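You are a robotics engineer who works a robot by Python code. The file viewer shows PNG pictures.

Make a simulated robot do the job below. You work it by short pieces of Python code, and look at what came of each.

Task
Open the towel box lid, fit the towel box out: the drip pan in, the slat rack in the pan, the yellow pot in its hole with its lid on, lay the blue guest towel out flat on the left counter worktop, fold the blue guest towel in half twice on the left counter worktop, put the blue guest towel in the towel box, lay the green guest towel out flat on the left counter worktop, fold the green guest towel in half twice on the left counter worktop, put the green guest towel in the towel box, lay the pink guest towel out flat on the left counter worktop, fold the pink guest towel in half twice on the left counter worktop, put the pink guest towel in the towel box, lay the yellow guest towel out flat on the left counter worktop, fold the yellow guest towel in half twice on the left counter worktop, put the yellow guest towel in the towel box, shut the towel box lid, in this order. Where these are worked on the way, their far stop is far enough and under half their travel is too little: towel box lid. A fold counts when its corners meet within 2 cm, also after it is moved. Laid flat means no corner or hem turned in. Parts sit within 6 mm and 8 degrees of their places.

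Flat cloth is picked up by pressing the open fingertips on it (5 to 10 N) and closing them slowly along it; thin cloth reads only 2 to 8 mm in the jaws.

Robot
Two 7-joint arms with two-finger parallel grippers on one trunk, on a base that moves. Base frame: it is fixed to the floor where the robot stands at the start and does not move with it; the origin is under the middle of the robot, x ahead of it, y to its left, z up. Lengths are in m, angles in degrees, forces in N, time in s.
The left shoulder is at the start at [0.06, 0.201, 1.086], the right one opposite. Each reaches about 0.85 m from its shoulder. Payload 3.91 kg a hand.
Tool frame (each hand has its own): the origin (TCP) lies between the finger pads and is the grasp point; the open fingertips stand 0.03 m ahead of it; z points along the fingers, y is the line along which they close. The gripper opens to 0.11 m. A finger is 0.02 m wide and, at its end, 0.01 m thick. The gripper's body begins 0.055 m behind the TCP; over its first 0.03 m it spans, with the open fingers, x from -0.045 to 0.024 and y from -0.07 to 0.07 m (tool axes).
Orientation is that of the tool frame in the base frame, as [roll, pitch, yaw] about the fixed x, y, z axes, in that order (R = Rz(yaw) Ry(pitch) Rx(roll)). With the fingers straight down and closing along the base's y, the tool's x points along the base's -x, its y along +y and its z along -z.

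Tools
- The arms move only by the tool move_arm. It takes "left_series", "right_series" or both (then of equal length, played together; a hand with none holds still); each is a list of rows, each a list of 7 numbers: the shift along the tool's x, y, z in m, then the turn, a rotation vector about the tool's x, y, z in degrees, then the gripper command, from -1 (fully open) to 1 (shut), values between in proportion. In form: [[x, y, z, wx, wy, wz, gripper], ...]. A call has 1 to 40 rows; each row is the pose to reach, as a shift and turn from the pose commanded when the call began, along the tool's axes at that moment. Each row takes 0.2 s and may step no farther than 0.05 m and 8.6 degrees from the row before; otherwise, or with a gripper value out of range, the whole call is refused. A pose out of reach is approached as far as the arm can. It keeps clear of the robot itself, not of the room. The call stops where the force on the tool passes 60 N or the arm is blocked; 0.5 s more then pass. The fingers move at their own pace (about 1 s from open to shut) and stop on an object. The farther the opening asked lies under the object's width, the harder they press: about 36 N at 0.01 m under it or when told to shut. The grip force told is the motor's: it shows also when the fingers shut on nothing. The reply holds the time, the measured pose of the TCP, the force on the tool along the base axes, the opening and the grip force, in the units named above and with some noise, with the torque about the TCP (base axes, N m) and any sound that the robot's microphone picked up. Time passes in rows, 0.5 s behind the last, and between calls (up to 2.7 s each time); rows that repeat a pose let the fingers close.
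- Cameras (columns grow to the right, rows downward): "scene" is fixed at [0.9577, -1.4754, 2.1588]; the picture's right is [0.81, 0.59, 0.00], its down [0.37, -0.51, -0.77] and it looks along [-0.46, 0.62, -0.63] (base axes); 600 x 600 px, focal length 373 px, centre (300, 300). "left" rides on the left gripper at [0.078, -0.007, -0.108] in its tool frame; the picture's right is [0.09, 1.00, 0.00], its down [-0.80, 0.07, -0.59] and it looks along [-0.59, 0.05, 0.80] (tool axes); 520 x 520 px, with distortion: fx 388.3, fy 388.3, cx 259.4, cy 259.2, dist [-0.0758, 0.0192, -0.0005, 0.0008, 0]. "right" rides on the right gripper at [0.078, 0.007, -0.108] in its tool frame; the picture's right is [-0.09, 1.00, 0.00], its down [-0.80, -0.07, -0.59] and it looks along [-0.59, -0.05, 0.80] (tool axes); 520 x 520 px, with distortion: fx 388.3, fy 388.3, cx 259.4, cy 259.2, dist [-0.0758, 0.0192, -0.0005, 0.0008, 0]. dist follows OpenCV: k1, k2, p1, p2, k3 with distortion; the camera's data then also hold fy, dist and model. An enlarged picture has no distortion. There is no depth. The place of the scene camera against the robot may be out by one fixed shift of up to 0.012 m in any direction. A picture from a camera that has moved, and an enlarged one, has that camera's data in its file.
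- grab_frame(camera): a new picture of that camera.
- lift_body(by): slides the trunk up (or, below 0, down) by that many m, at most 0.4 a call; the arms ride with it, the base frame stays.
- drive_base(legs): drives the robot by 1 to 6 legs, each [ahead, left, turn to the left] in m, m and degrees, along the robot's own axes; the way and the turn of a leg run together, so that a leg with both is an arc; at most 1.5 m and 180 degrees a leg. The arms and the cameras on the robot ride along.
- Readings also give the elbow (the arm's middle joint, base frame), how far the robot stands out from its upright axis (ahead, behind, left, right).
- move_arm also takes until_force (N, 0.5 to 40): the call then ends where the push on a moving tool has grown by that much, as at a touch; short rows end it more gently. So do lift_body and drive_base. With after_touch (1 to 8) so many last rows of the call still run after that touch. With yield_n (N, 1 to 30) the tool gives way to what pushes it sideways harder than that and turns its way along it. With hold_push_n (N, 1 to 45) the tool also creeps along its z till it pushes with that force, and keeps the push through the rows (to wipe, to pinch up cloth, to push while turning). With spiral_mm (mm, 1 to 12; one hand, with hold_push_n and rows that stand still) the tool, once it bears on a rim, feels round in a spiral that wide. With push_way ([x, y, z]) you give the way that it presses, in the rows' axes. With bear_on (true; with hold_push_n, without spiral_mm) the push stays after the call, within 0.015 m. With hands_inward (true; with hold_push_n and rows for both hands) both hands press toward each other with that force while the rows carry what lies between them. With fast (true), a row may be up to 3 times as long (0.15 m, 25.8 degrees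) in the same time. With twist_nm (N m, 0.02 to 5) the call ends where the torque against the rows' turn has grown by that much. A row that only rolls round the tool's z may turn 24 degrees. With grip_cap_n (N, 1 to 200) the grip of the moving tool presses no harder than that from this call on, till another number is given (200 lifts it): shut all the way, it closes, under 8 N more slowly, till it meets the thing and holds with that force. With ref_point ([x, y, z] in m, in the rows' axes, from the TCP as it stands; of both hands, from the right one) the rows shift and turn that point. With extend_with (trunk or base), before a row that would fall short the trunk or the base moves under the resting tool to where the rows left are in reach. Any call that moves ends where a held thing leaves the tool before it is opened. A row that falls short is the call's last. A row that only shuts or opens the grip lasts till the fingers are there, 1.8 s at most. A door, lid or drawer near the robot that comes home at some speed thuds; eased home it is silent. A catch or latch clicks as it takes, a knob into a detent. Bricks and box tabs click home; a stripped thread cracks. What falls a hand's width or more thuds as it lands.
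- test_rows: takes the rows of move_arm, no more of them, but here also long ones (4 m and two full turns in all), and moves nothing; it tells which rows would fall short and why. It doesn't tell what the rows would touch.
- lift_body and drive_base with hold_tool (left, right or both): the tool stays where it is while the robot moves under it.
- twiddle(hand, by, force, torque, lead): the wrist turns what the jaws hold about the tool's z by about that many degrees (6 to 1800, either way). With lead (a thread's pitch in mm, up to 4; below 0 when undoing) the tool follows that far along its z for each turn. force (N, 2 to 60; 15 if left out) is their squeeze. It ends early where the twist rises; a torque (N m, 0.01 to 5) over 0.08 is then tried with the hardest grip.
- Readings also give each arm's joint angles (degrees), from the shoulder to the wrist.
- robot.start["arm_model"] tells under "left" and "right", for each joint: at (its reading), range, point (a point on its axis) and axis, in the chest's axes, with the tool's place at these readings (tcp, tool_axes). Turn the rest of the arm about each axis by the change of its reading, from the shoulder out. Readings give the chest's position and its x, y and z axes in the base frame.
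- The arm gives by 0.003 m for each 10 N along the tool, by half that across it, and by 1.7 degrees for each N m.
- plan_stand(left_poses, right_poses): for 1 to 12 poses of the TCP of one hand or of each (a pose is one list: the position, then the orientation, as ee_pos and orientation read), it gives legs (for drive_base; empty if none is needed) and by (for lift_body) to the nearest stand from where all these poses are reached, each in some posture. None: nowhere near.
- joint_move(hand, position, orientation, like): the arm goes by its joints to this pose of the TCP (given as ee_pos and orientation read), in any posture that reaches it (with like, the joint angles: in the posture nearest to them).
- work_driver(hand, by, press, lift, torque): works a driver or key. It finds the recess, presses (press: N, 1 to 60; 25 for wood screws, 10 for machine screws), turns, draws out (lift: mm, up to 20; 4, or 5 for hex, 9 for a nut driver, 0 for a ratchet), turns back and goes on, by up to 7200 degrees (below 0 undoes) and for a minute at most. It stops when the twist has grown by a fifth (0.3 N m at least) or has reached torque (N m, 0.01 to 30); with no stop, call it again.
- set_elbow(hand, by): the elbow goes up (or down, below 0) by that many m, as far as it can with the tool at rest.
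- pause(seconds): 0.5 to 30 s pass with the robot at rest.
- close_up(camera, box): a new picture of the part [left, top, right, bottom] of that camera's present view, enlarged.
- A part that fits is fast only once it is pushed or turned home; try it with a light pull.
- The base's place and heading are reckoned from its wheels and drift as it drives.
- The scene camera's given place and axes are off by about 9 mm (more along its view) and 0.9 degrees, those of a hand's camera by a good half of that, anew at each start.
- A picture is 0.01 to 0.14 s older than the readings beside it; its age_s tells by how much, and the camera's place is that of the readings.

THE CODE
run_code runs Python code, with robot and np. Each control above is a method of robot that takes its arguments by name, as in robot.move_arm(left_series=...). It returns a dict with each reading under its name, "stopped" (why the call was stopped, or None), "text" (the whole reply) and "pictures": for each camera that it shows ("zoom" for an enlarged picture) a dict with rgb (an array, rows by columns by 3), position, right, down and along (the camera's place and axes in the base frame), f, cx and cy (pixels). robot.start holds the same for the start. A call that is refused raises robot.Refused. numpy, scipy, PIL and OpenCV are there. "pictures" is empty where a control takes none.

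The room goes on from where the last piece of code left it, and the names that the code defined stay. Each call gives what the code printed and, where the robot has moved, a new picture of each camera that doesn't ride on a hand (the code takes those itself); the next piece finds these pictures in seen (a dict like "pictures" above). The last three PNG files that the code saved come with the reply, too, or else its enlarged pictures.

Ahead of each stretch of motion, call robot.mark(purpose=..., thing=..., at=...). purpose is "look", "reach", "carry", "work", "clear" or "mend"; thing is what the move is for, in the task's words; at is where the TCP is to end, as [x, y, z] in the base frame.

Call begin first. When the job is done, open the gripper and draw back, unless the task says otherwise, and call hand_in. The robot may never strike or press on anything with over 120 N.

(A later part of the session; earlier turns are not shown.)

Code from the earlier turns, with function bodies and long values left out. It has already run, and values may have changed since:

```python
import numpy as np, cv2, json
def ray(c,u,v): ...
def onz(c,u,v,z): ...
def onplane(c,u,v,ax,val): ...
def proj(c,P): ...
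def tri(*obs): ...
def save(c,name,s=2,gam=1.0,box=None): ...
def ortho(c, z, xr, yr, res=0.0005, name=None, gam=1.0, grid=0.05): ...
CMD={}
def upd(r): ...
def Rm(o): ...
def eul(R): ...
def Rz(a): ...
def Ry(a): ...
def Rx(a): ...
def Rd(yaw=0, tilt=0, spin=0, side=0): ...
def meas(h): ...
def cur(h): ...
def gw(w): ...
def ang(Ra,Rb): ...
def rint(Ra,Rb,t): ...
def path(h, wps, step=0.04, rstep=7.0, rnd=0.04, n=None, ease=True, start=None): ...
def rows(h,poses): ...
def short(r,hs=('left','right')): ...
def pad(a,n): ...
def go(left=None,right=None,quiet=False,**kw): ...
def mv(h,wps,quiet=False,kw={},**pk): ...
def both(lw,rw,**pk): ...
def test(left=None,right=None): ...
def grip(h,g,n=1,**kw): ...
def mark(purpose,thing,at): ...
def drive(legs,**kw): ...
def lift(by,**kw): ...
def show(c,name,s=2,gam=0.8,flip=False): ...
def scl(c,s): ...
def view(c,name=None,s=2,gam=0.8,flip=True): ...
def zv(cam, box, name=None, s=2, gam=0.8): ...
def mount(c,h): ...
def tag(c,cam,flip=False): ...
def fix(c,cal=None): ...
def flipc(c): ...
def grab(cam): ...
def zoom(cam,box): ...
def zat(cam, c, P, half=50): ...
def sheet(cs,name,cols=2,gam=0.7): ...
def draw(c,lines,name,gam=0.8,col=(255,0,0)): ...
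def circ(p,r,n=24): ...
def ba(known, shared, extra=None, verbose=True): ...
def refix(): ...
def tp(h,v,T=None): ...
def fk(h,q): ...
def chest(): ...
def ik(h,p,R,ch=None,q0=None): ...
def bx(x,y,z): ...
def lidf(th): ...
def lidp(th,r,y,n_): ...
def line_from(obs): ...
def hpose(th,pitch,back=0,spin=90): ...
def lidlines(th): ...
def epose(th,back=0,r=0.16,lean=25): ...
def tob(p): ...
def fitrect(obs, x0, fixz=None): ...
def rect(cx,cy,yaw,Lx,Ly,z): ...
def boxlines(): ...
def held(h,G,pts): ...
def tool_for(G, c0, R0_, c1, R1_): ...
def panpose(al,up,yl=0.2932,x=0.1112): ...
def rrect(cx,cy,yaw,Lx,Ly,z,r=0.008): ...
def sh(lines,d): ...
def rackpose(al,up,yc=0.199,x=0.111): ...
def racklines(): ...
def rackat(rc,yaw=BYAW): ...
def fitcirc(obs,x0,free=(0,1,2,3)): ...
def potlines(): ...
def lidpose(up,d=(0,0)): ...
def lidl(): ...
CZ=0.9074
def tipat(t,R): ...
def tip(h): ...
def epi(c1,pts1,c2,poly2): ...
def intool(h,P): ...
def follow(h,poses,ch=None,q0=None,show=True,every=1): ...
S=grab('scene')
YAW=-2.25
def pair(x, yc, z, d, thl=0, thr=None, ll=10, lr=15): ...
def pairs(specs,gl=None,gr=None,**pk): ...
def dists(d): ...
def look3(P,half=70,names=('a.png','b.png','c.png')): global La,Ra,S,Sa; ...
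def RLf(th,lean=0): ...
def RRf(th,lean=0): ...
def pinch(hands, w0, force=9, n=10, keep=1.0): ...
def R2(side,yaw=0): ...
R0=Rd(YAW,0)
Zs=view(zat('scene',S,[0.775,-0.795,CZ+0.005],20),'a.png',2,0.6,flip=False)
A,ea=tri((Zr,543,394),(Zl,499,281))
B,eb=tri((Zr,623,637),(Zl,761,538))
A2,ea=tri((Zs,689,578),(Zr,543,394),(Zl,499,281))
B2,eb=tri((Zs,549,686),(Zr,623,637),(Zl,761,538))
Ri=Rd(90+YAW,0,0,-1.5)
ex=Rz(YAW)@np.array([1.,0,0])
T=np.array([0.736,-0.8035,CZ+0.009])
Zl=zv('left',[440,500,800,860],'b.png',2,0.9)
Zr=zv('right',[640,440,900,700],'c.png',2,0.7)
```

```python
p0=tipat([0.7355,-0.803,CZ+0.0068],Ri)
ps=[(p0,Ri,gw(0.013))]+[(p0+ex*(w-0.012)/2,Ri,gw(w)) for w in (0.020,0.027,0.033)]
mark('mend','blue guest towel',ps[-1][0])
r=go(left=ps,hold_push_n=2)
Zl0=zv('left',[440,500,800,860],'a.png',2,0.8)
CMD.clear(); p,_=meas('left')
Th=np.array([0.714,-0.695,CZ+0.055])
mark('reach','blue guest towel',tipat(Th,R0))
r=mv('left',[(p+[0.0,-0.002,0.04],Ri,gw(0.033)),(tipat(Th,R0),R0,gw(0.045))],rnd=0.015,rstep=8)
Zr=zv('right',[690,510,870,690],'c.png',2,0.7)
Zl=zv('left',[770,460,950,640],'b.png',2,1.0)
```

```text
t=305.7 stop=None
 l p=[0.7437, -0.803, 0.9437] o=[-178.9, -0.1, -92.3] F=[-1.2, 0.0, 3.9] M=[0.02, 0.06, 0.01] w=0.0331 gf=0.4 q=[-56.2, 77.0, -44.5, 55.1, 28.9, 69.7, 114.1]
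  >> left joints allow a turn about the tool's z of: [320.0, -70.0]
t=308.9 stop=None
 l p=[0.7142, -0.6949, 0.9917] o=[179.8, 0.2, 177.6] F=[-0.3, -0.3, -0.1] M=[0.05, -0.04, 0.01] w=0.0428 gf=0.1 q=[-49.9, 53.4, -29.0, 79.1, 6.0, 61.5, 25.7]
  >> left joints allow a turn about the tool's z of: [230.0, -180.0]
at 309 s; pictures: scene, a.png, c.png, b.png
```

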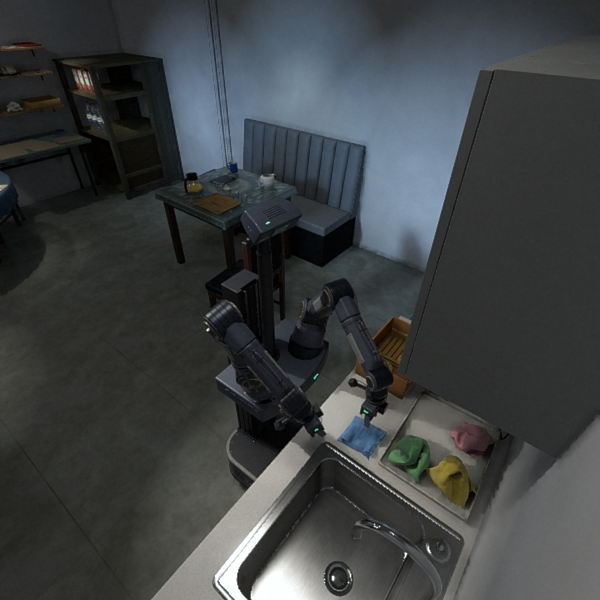

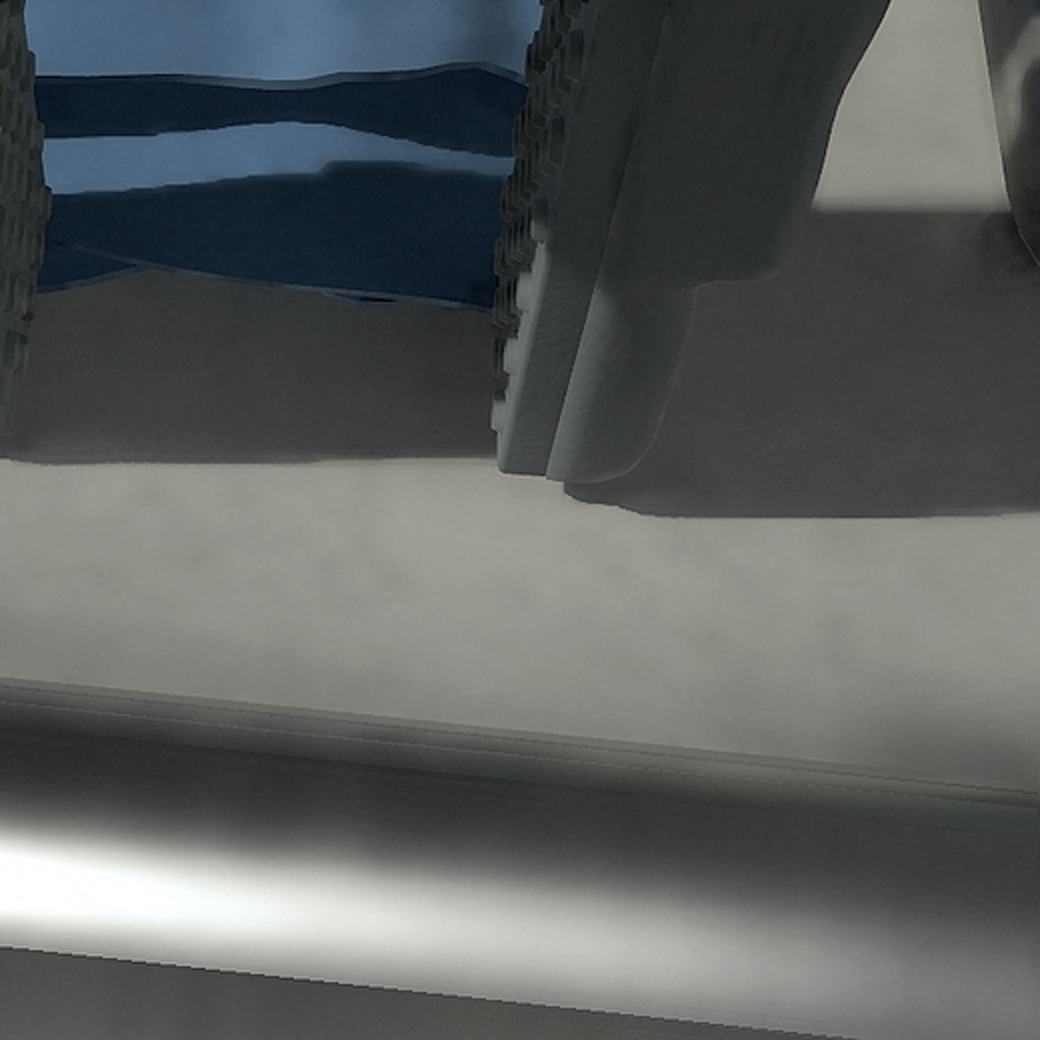

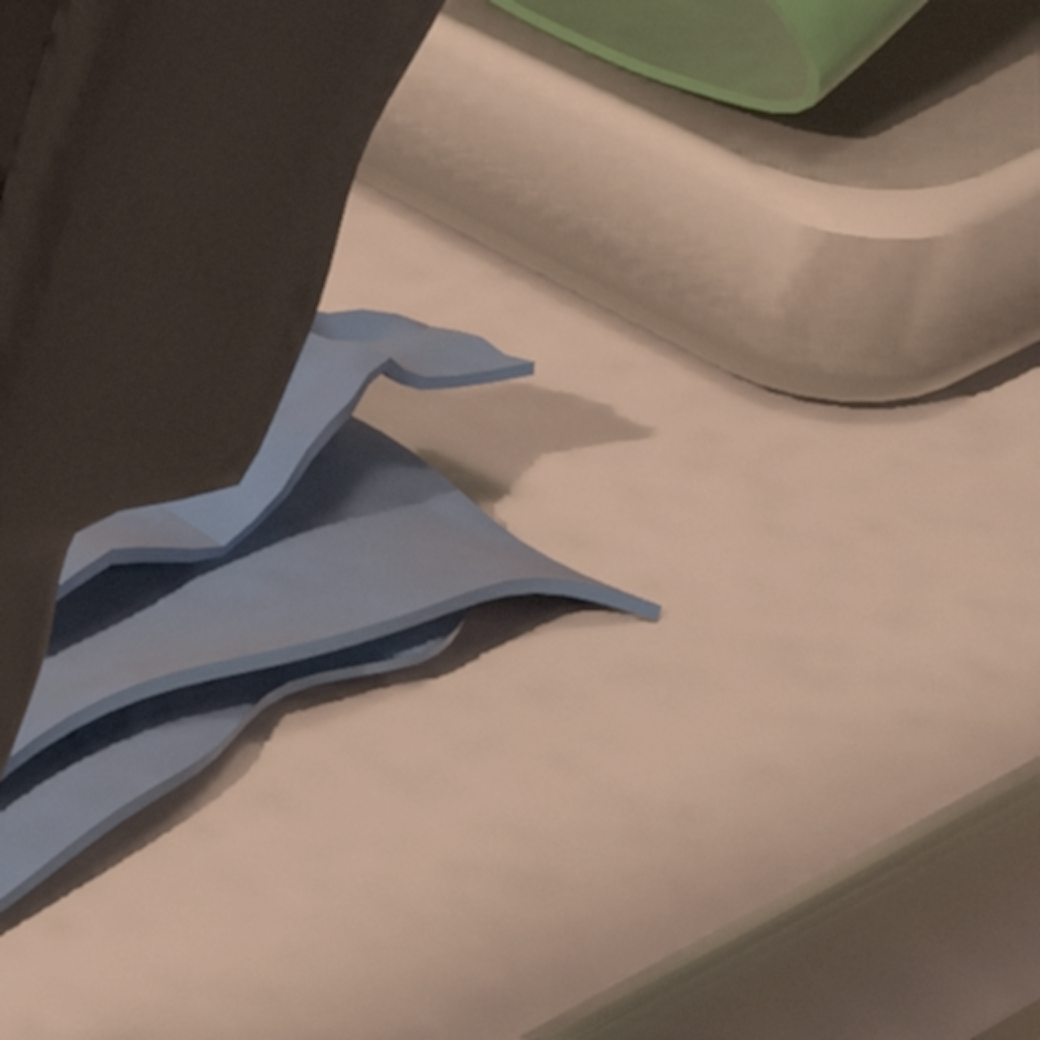

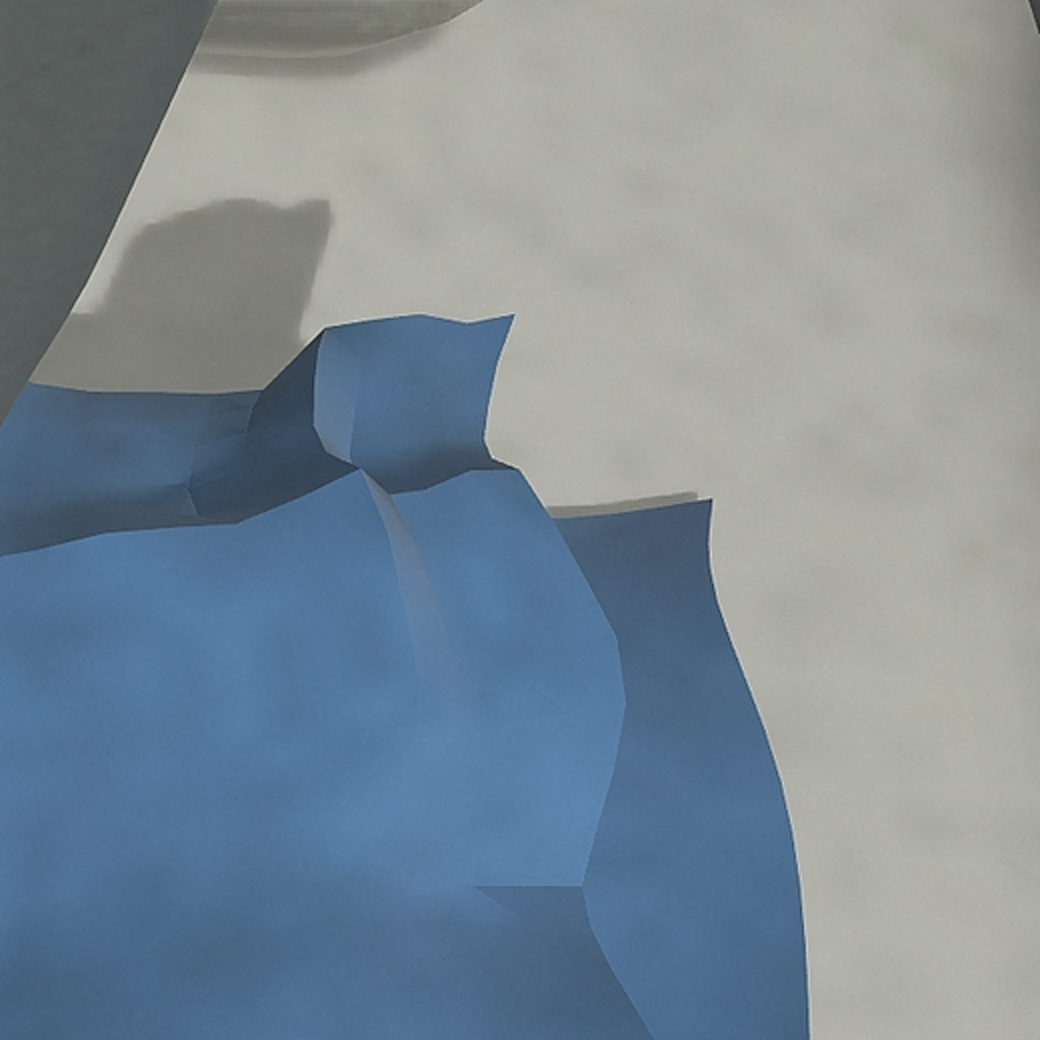

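```python
A,ea=tri((Zr,533,368),(Zl,514,317)); B,eb=tri((Zr,659,611),(Zl,711,503))
print(A,ea,B,eb,A-B,np.linalg.norm(A-B))
for z in (-0.001,0.0,0.002): C=onz(Zr,462,620,B[2]+z); print(C,np.linalg.norm(A-C),np.linalg.norm(B-C))
look3([0.718,-0.74,CZ],45)
```

```text
[ 0.7733 -0.7885  0.9247] [0.0001, 0.0001] [ 0.7715 -0.8034  0.9113] [0.0002, 0.0002] [0.0018 0.0149 0.0134] 0.02010621860924345
[ 0.7606 -0.7944  0.9103] 0.020025058052455004 0.014112909112820623
[ 0.7595 -0.7952  0.9113] 0.020379052330119232 0.01452261006510071
[ 0.7571 -0.7969  0.9133] 0.02150974972643149 0.015910000431688054
at 309 s; pictures: a.png, b.png, c.png
```

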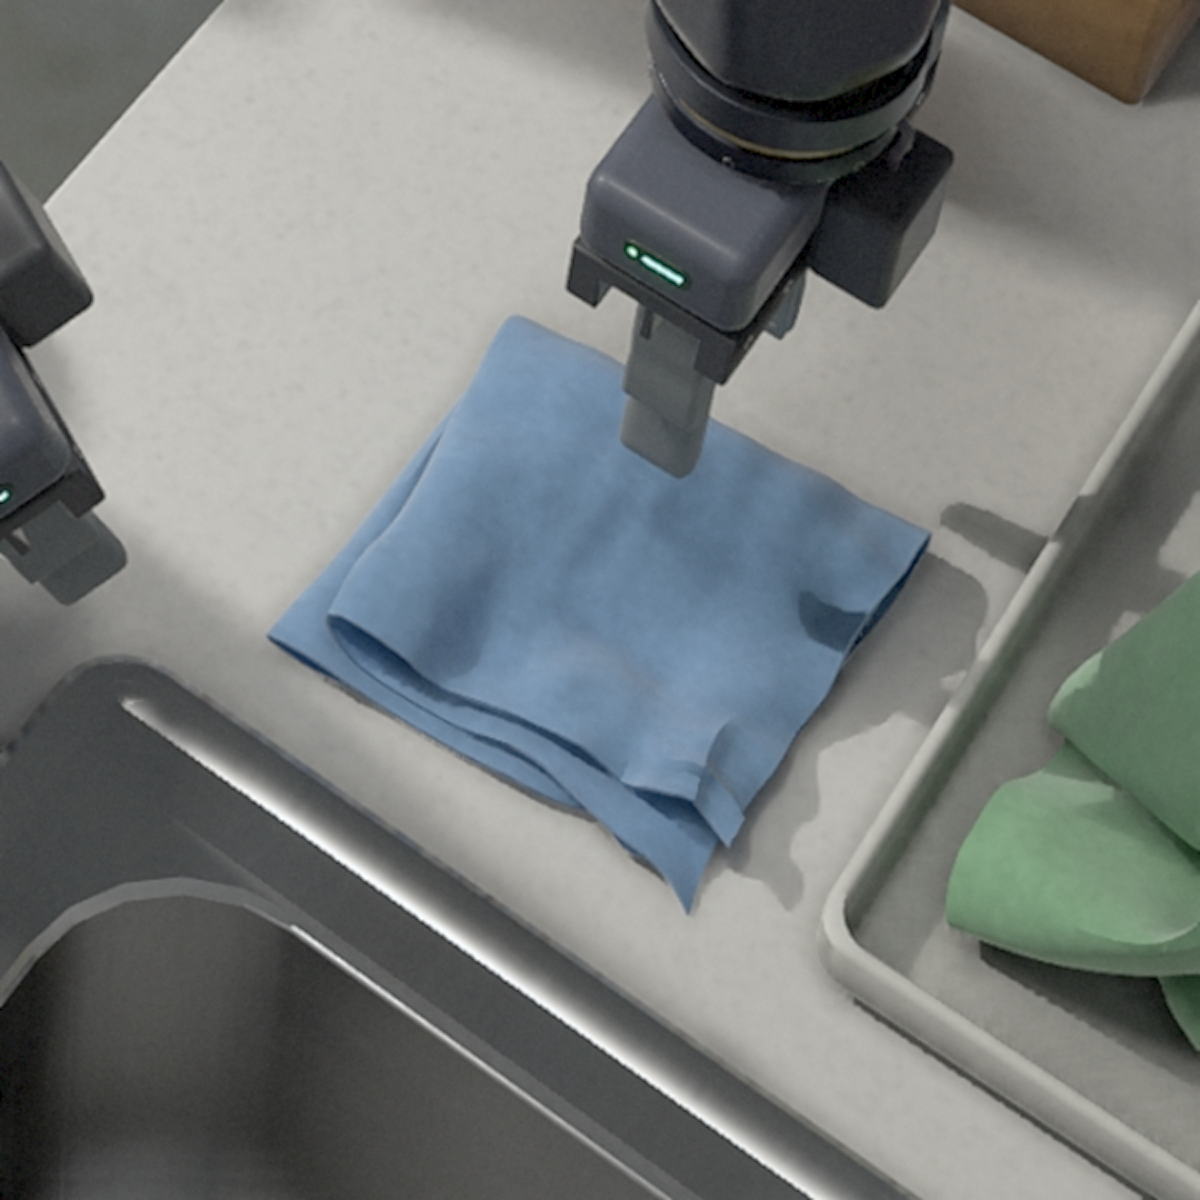

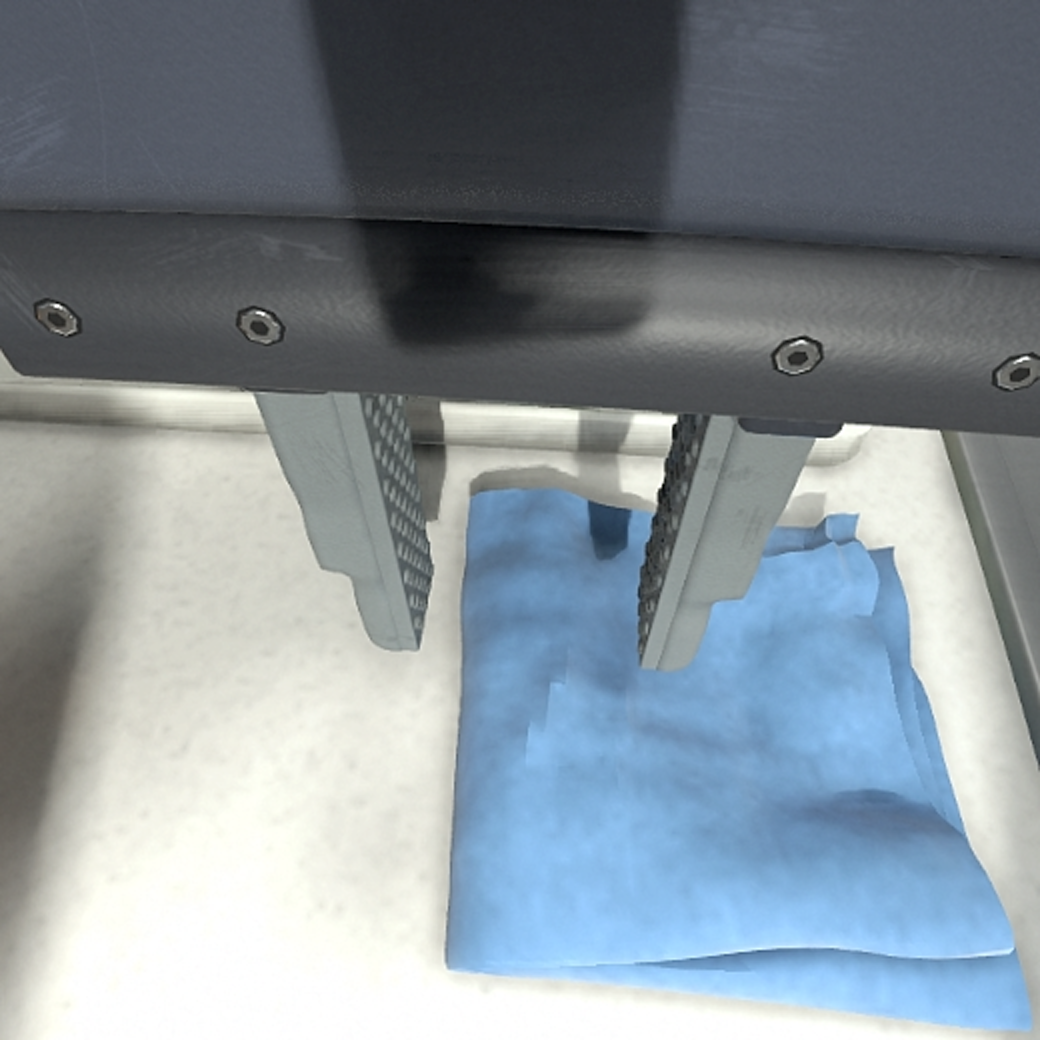

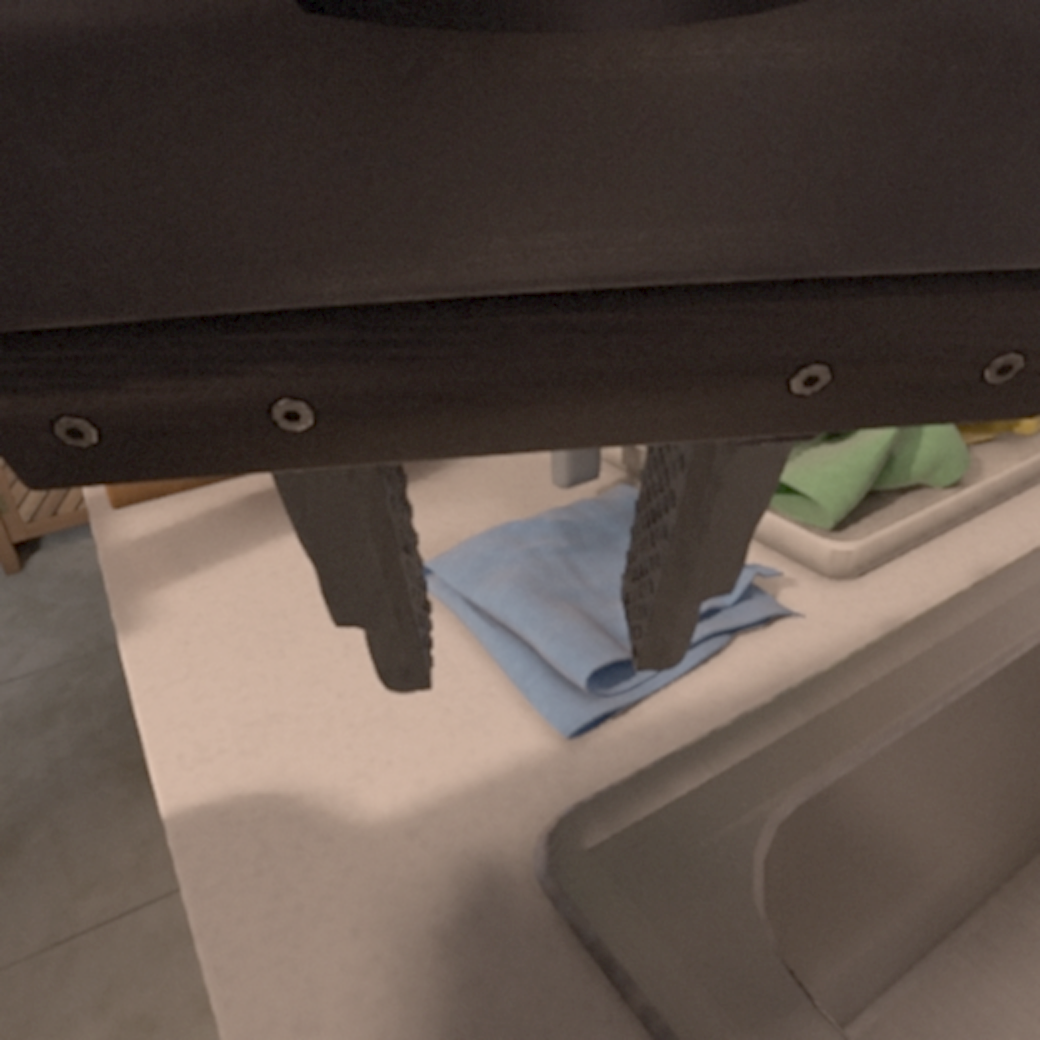

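```python
T=np.array([0.7733-0.003+0.010,-0.7835+0.005+0.011,CZ+0.0045])
mark('mend','blue guest towel',tipat(T,R0))
r=mv('left',[(tipat(T+[0,0,0.03],R0),R0,gw(0.022)),(tipat(T+[0,0,0.016],R0),R0),(tipat(T+[-0.002,0,0],R0),R0)],rnd=0.012,step=0.02)
Zr=zv('right',[690,510,870,690],'c.png',2,0.7)
Zl=zv('left',[440,500,800,860],'b.png',2,0.9)
```

```text
t=310.7 stop=None
 l p=[0.7785, -0.7674, 0.943] o=[179.9, 0.1, 177.6] F=[0.4, 0.0, 3.1] M=[0.0, 0.01, 0.01] w=0.0216 gf=0.1 q=[-43.6, 72.4, -25.7, 51.4, 8.1, 69.6, 28.8]
  >> left joints allow a turn about the tool's z of: [220.0, -160.0]
at 311 s; pictures: scene, c.png, b.png
```

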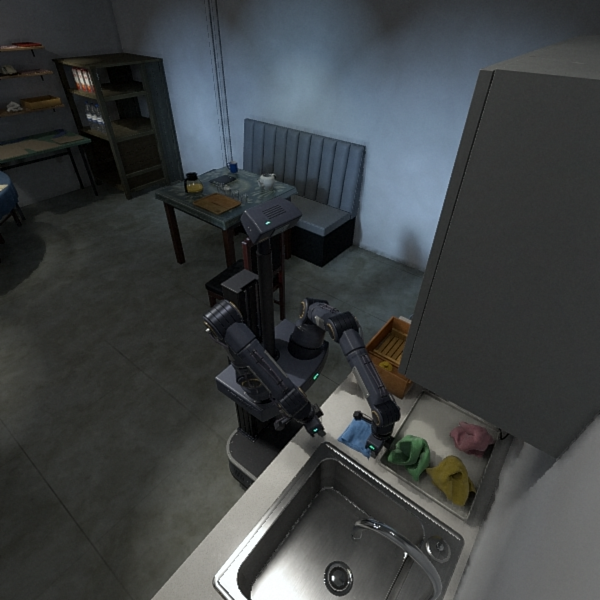

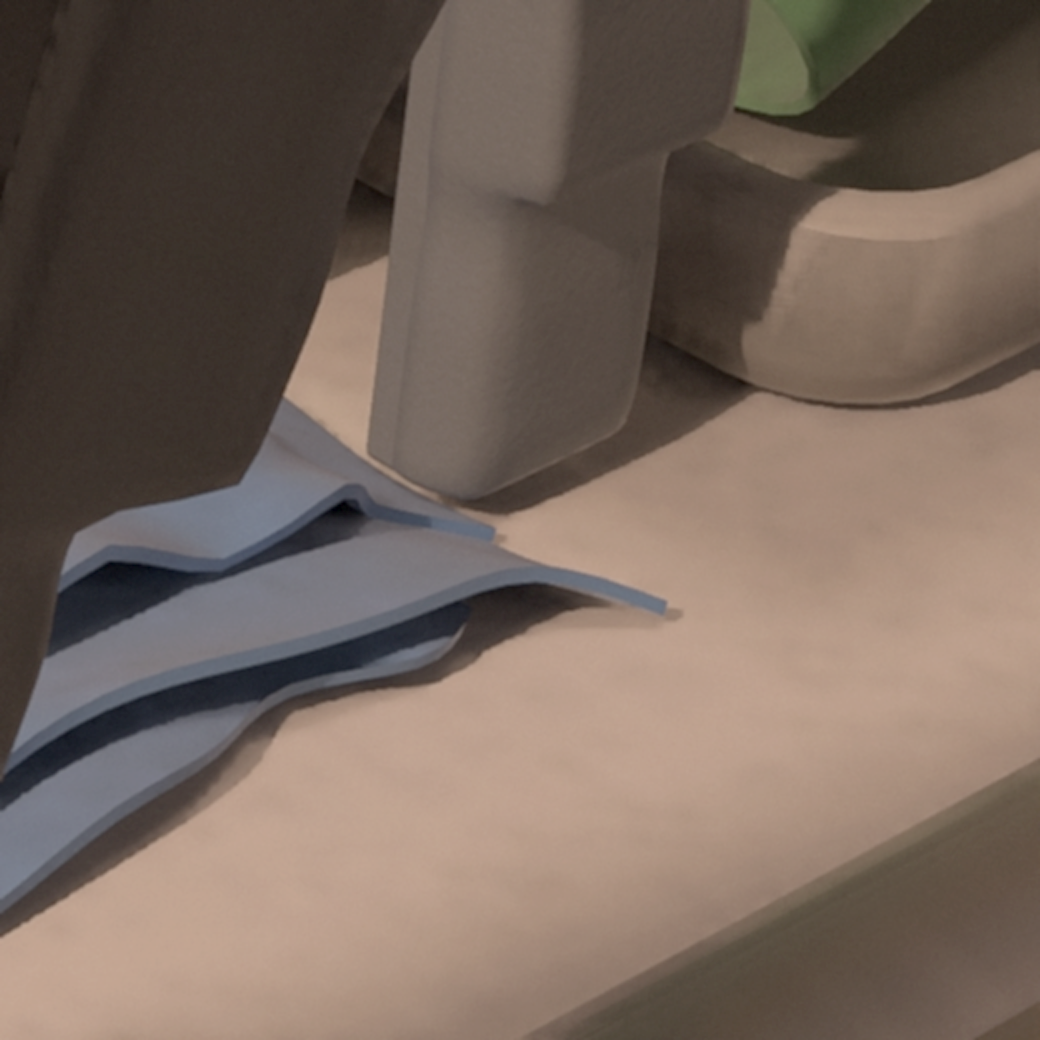

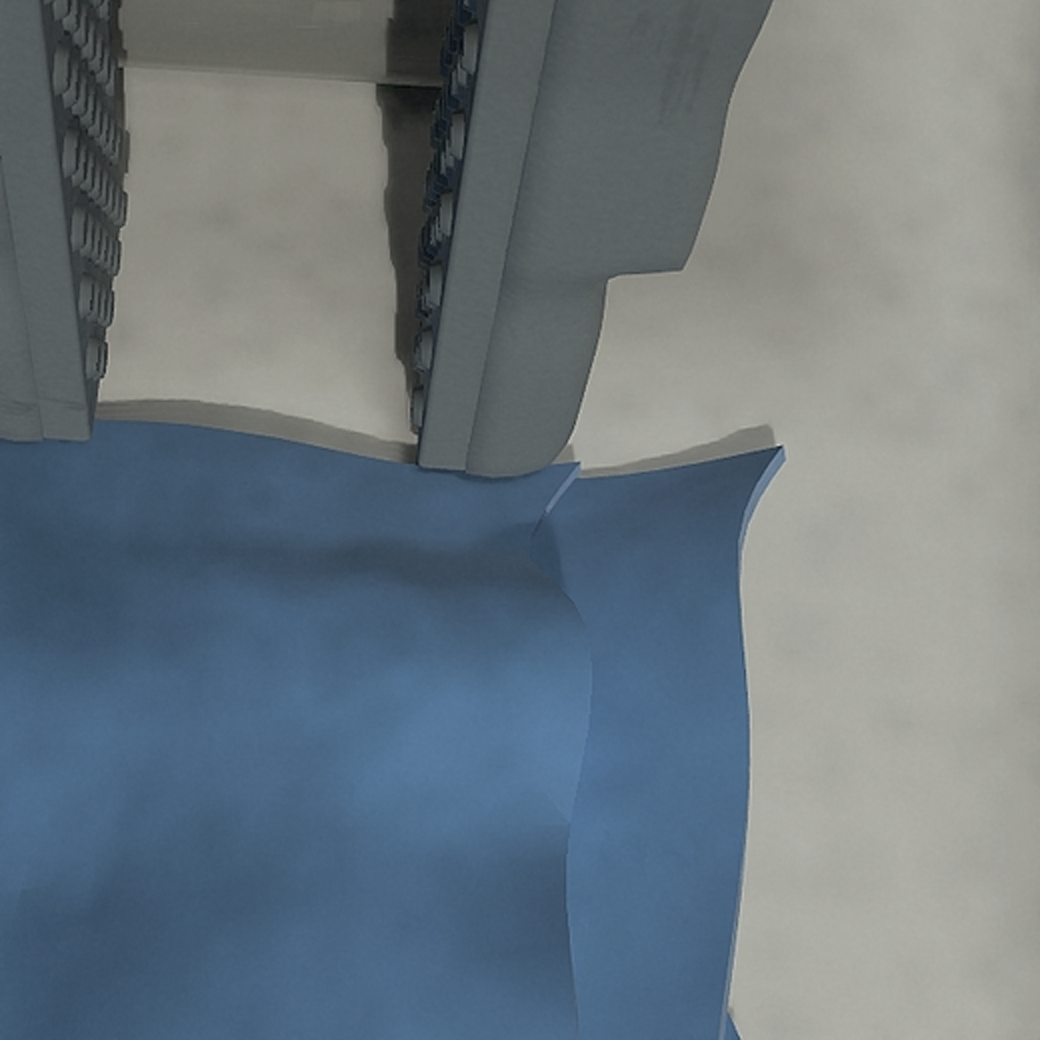

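```python
p0,_=cur('left')
mark('mend','blue guest towel',p0+[-0.009,0,0])
r=go(left=[(p0+[-0.004,0,0.0004],R0,gw(0.022)),(p0+[-0.009,0,0.0004],R0,gw(0.022))])
Zr0=zv('right',[690,510,870,690],'a.png',2,0.7)
Th=np.array([0.712,-0.695,CZ+0.055])
mark('reach','blue guest towel',tipat(Th,R0))
r=mv('left',[(p0+[-0.004,0,0.006],R0),(p0+[0.004,0,0.02],R0),(p0+[0.002,0.005,0.045],R0),(tipat(Th,R0),R0,gw(0.04))],rnd=0.012,step=0.025)
Zr=zv('right',[690,510,870,690],'c.png',2,0.7)
Zl=zv('left',[770,460,950,640],'b.png',2,1.0)
```

```text
t=311.4 stop=None
 l p=[0.7706, -0.7672, 0.9429] o=[179.9, 0.2, 177.6] F=[0.7, -0.4, 3.9] M=[0.11, -0.03, -0.01] w=0.0216 gf=0.1 q=[-44.5, 71.3, -25.7, 54.1, 8.0, 68.1, 29.1]
  >> left joints allow a turn about the tool's z of: [220.0, -160.0]
t=313.5 stop=None
 l p=[0.7123, -0.6949, 0.9917] o=[179.9, 0.1, 177.5] F=[-0.3, -0.1, -0.2] M=[0.01, -0.03, 0.01] w=0.0389 gf=0.1 q=[-50.2, 53.3, -29.3, 79.6, 6.4, 61.3, 25.5]
  >> left joints allow a turn about the tool's z of: [230.0, -180.0]
at 313 s; pictures: scene, a.png, c.png, b.png
```

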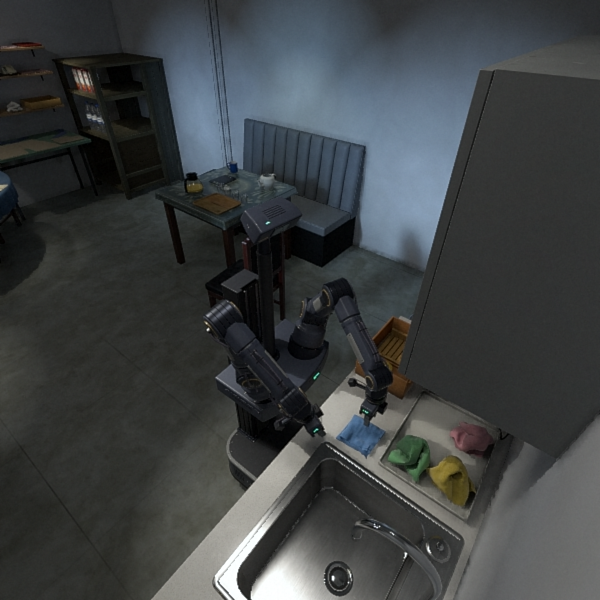

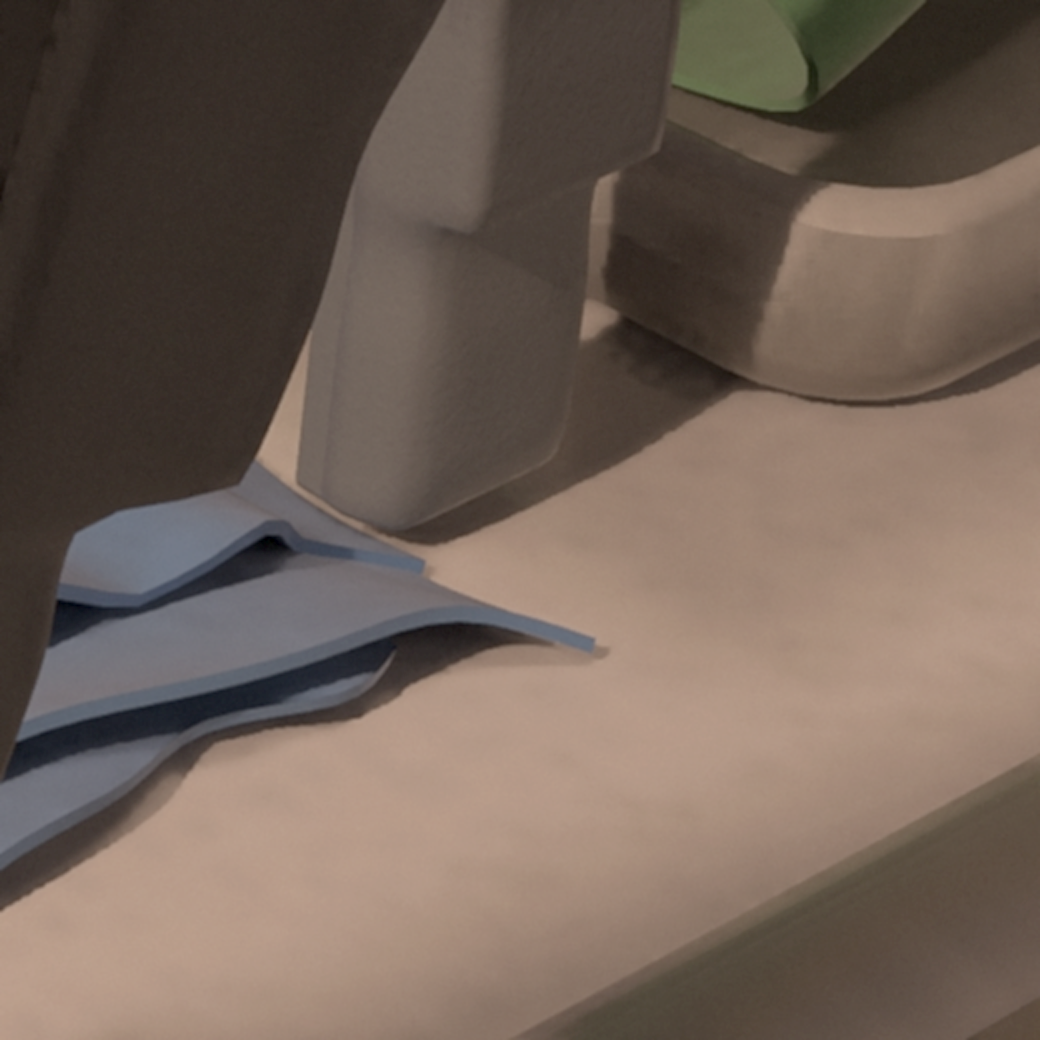

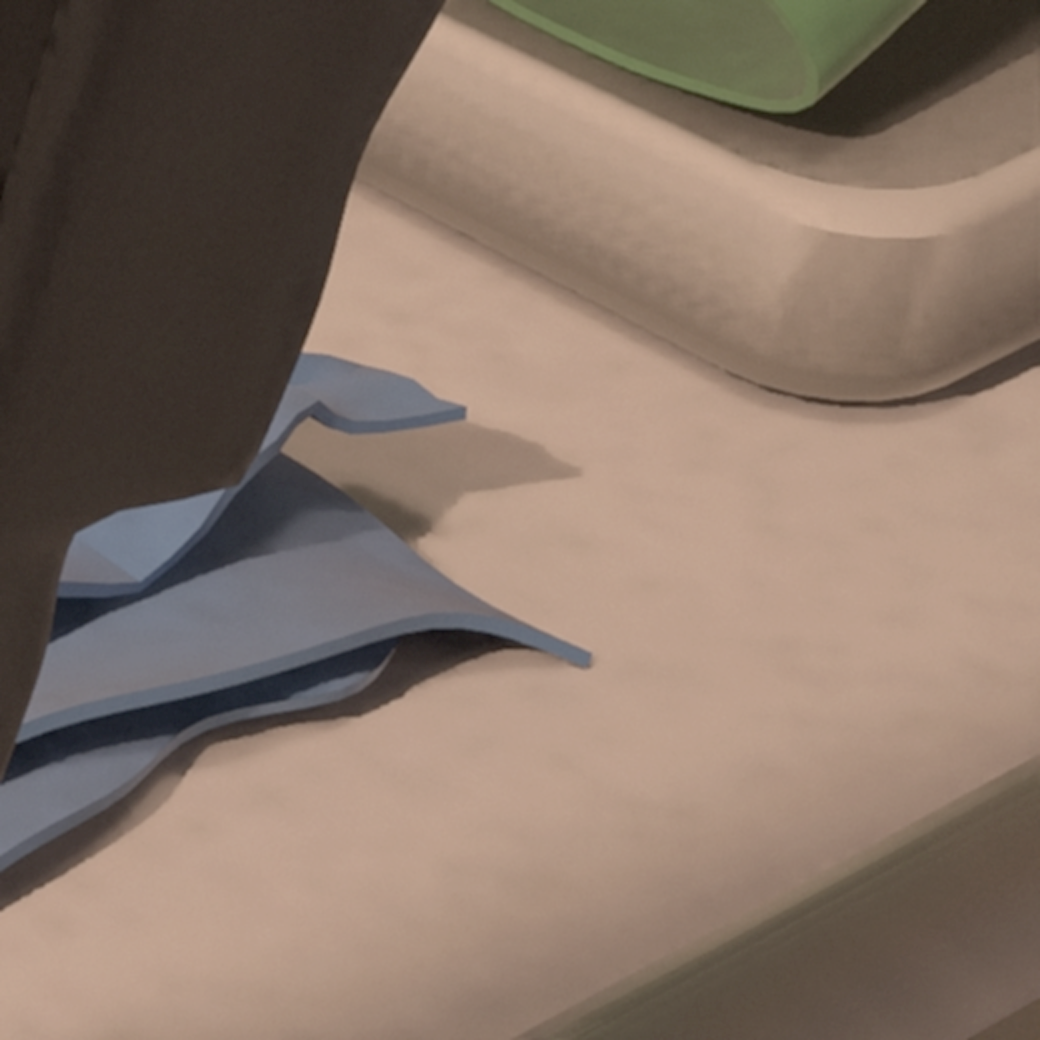

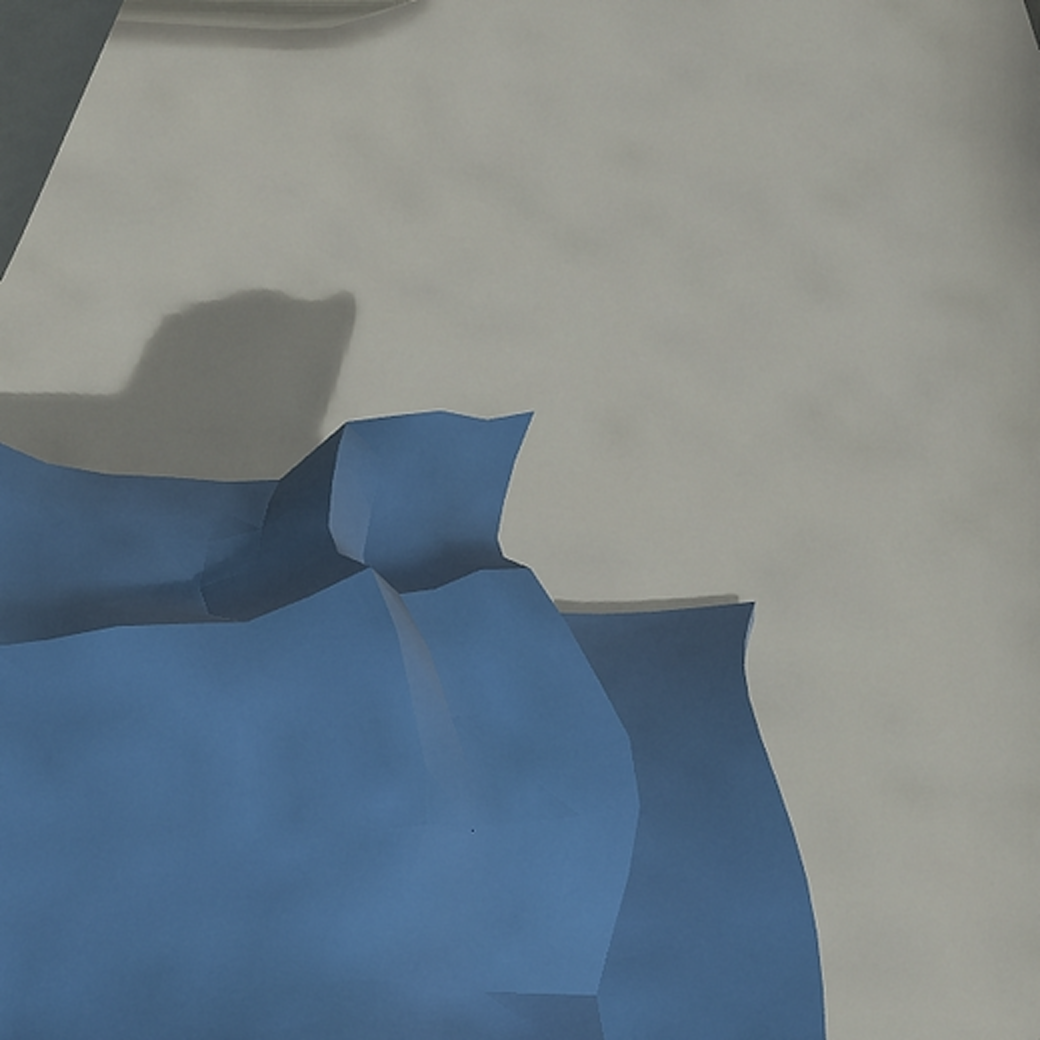

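```python
A,ea=tri((Zr,466,412),(Zl,533,415)); B,eb=tri((Zr,591,660),(Zl,753,606))
print(A,ea,B,eb,A-B,np.linalg.norm(A-B))
for z in (0.0,0.002,0.004): C=onz(Zr,393,650,B[2]+z); print(C,np.linalg.norm(A-C),np.linalg.norm(B-C))
look3([0.712,-0.74,CZ],45)
Zs=view(zat('scene',S,[0.768,-0.795,CZ+0.005],20),'c.png',2,0.6,flip=False)
```

```text
[ 0.7656 -0.7886  0.9237] [0.0002, 0.0002] [ 0.7629 -0.8041  0.9111] [0.0002, 0.0002] [0.0027 0.0155 0.0127] 0.020230405687130568
[ 0.7528 -0.7944  0.9111] 0.01898552619704555 0.013947203996638343
[ 0.7505 -0.7961  0.9131] 0.02002620280114656 0.01485338496584612
[ 0.7482 -0.7978  0.9151] 0.02158750911514022 0.016464955149439985
at 313 s; pictures: a.png, b.png, c.png
```

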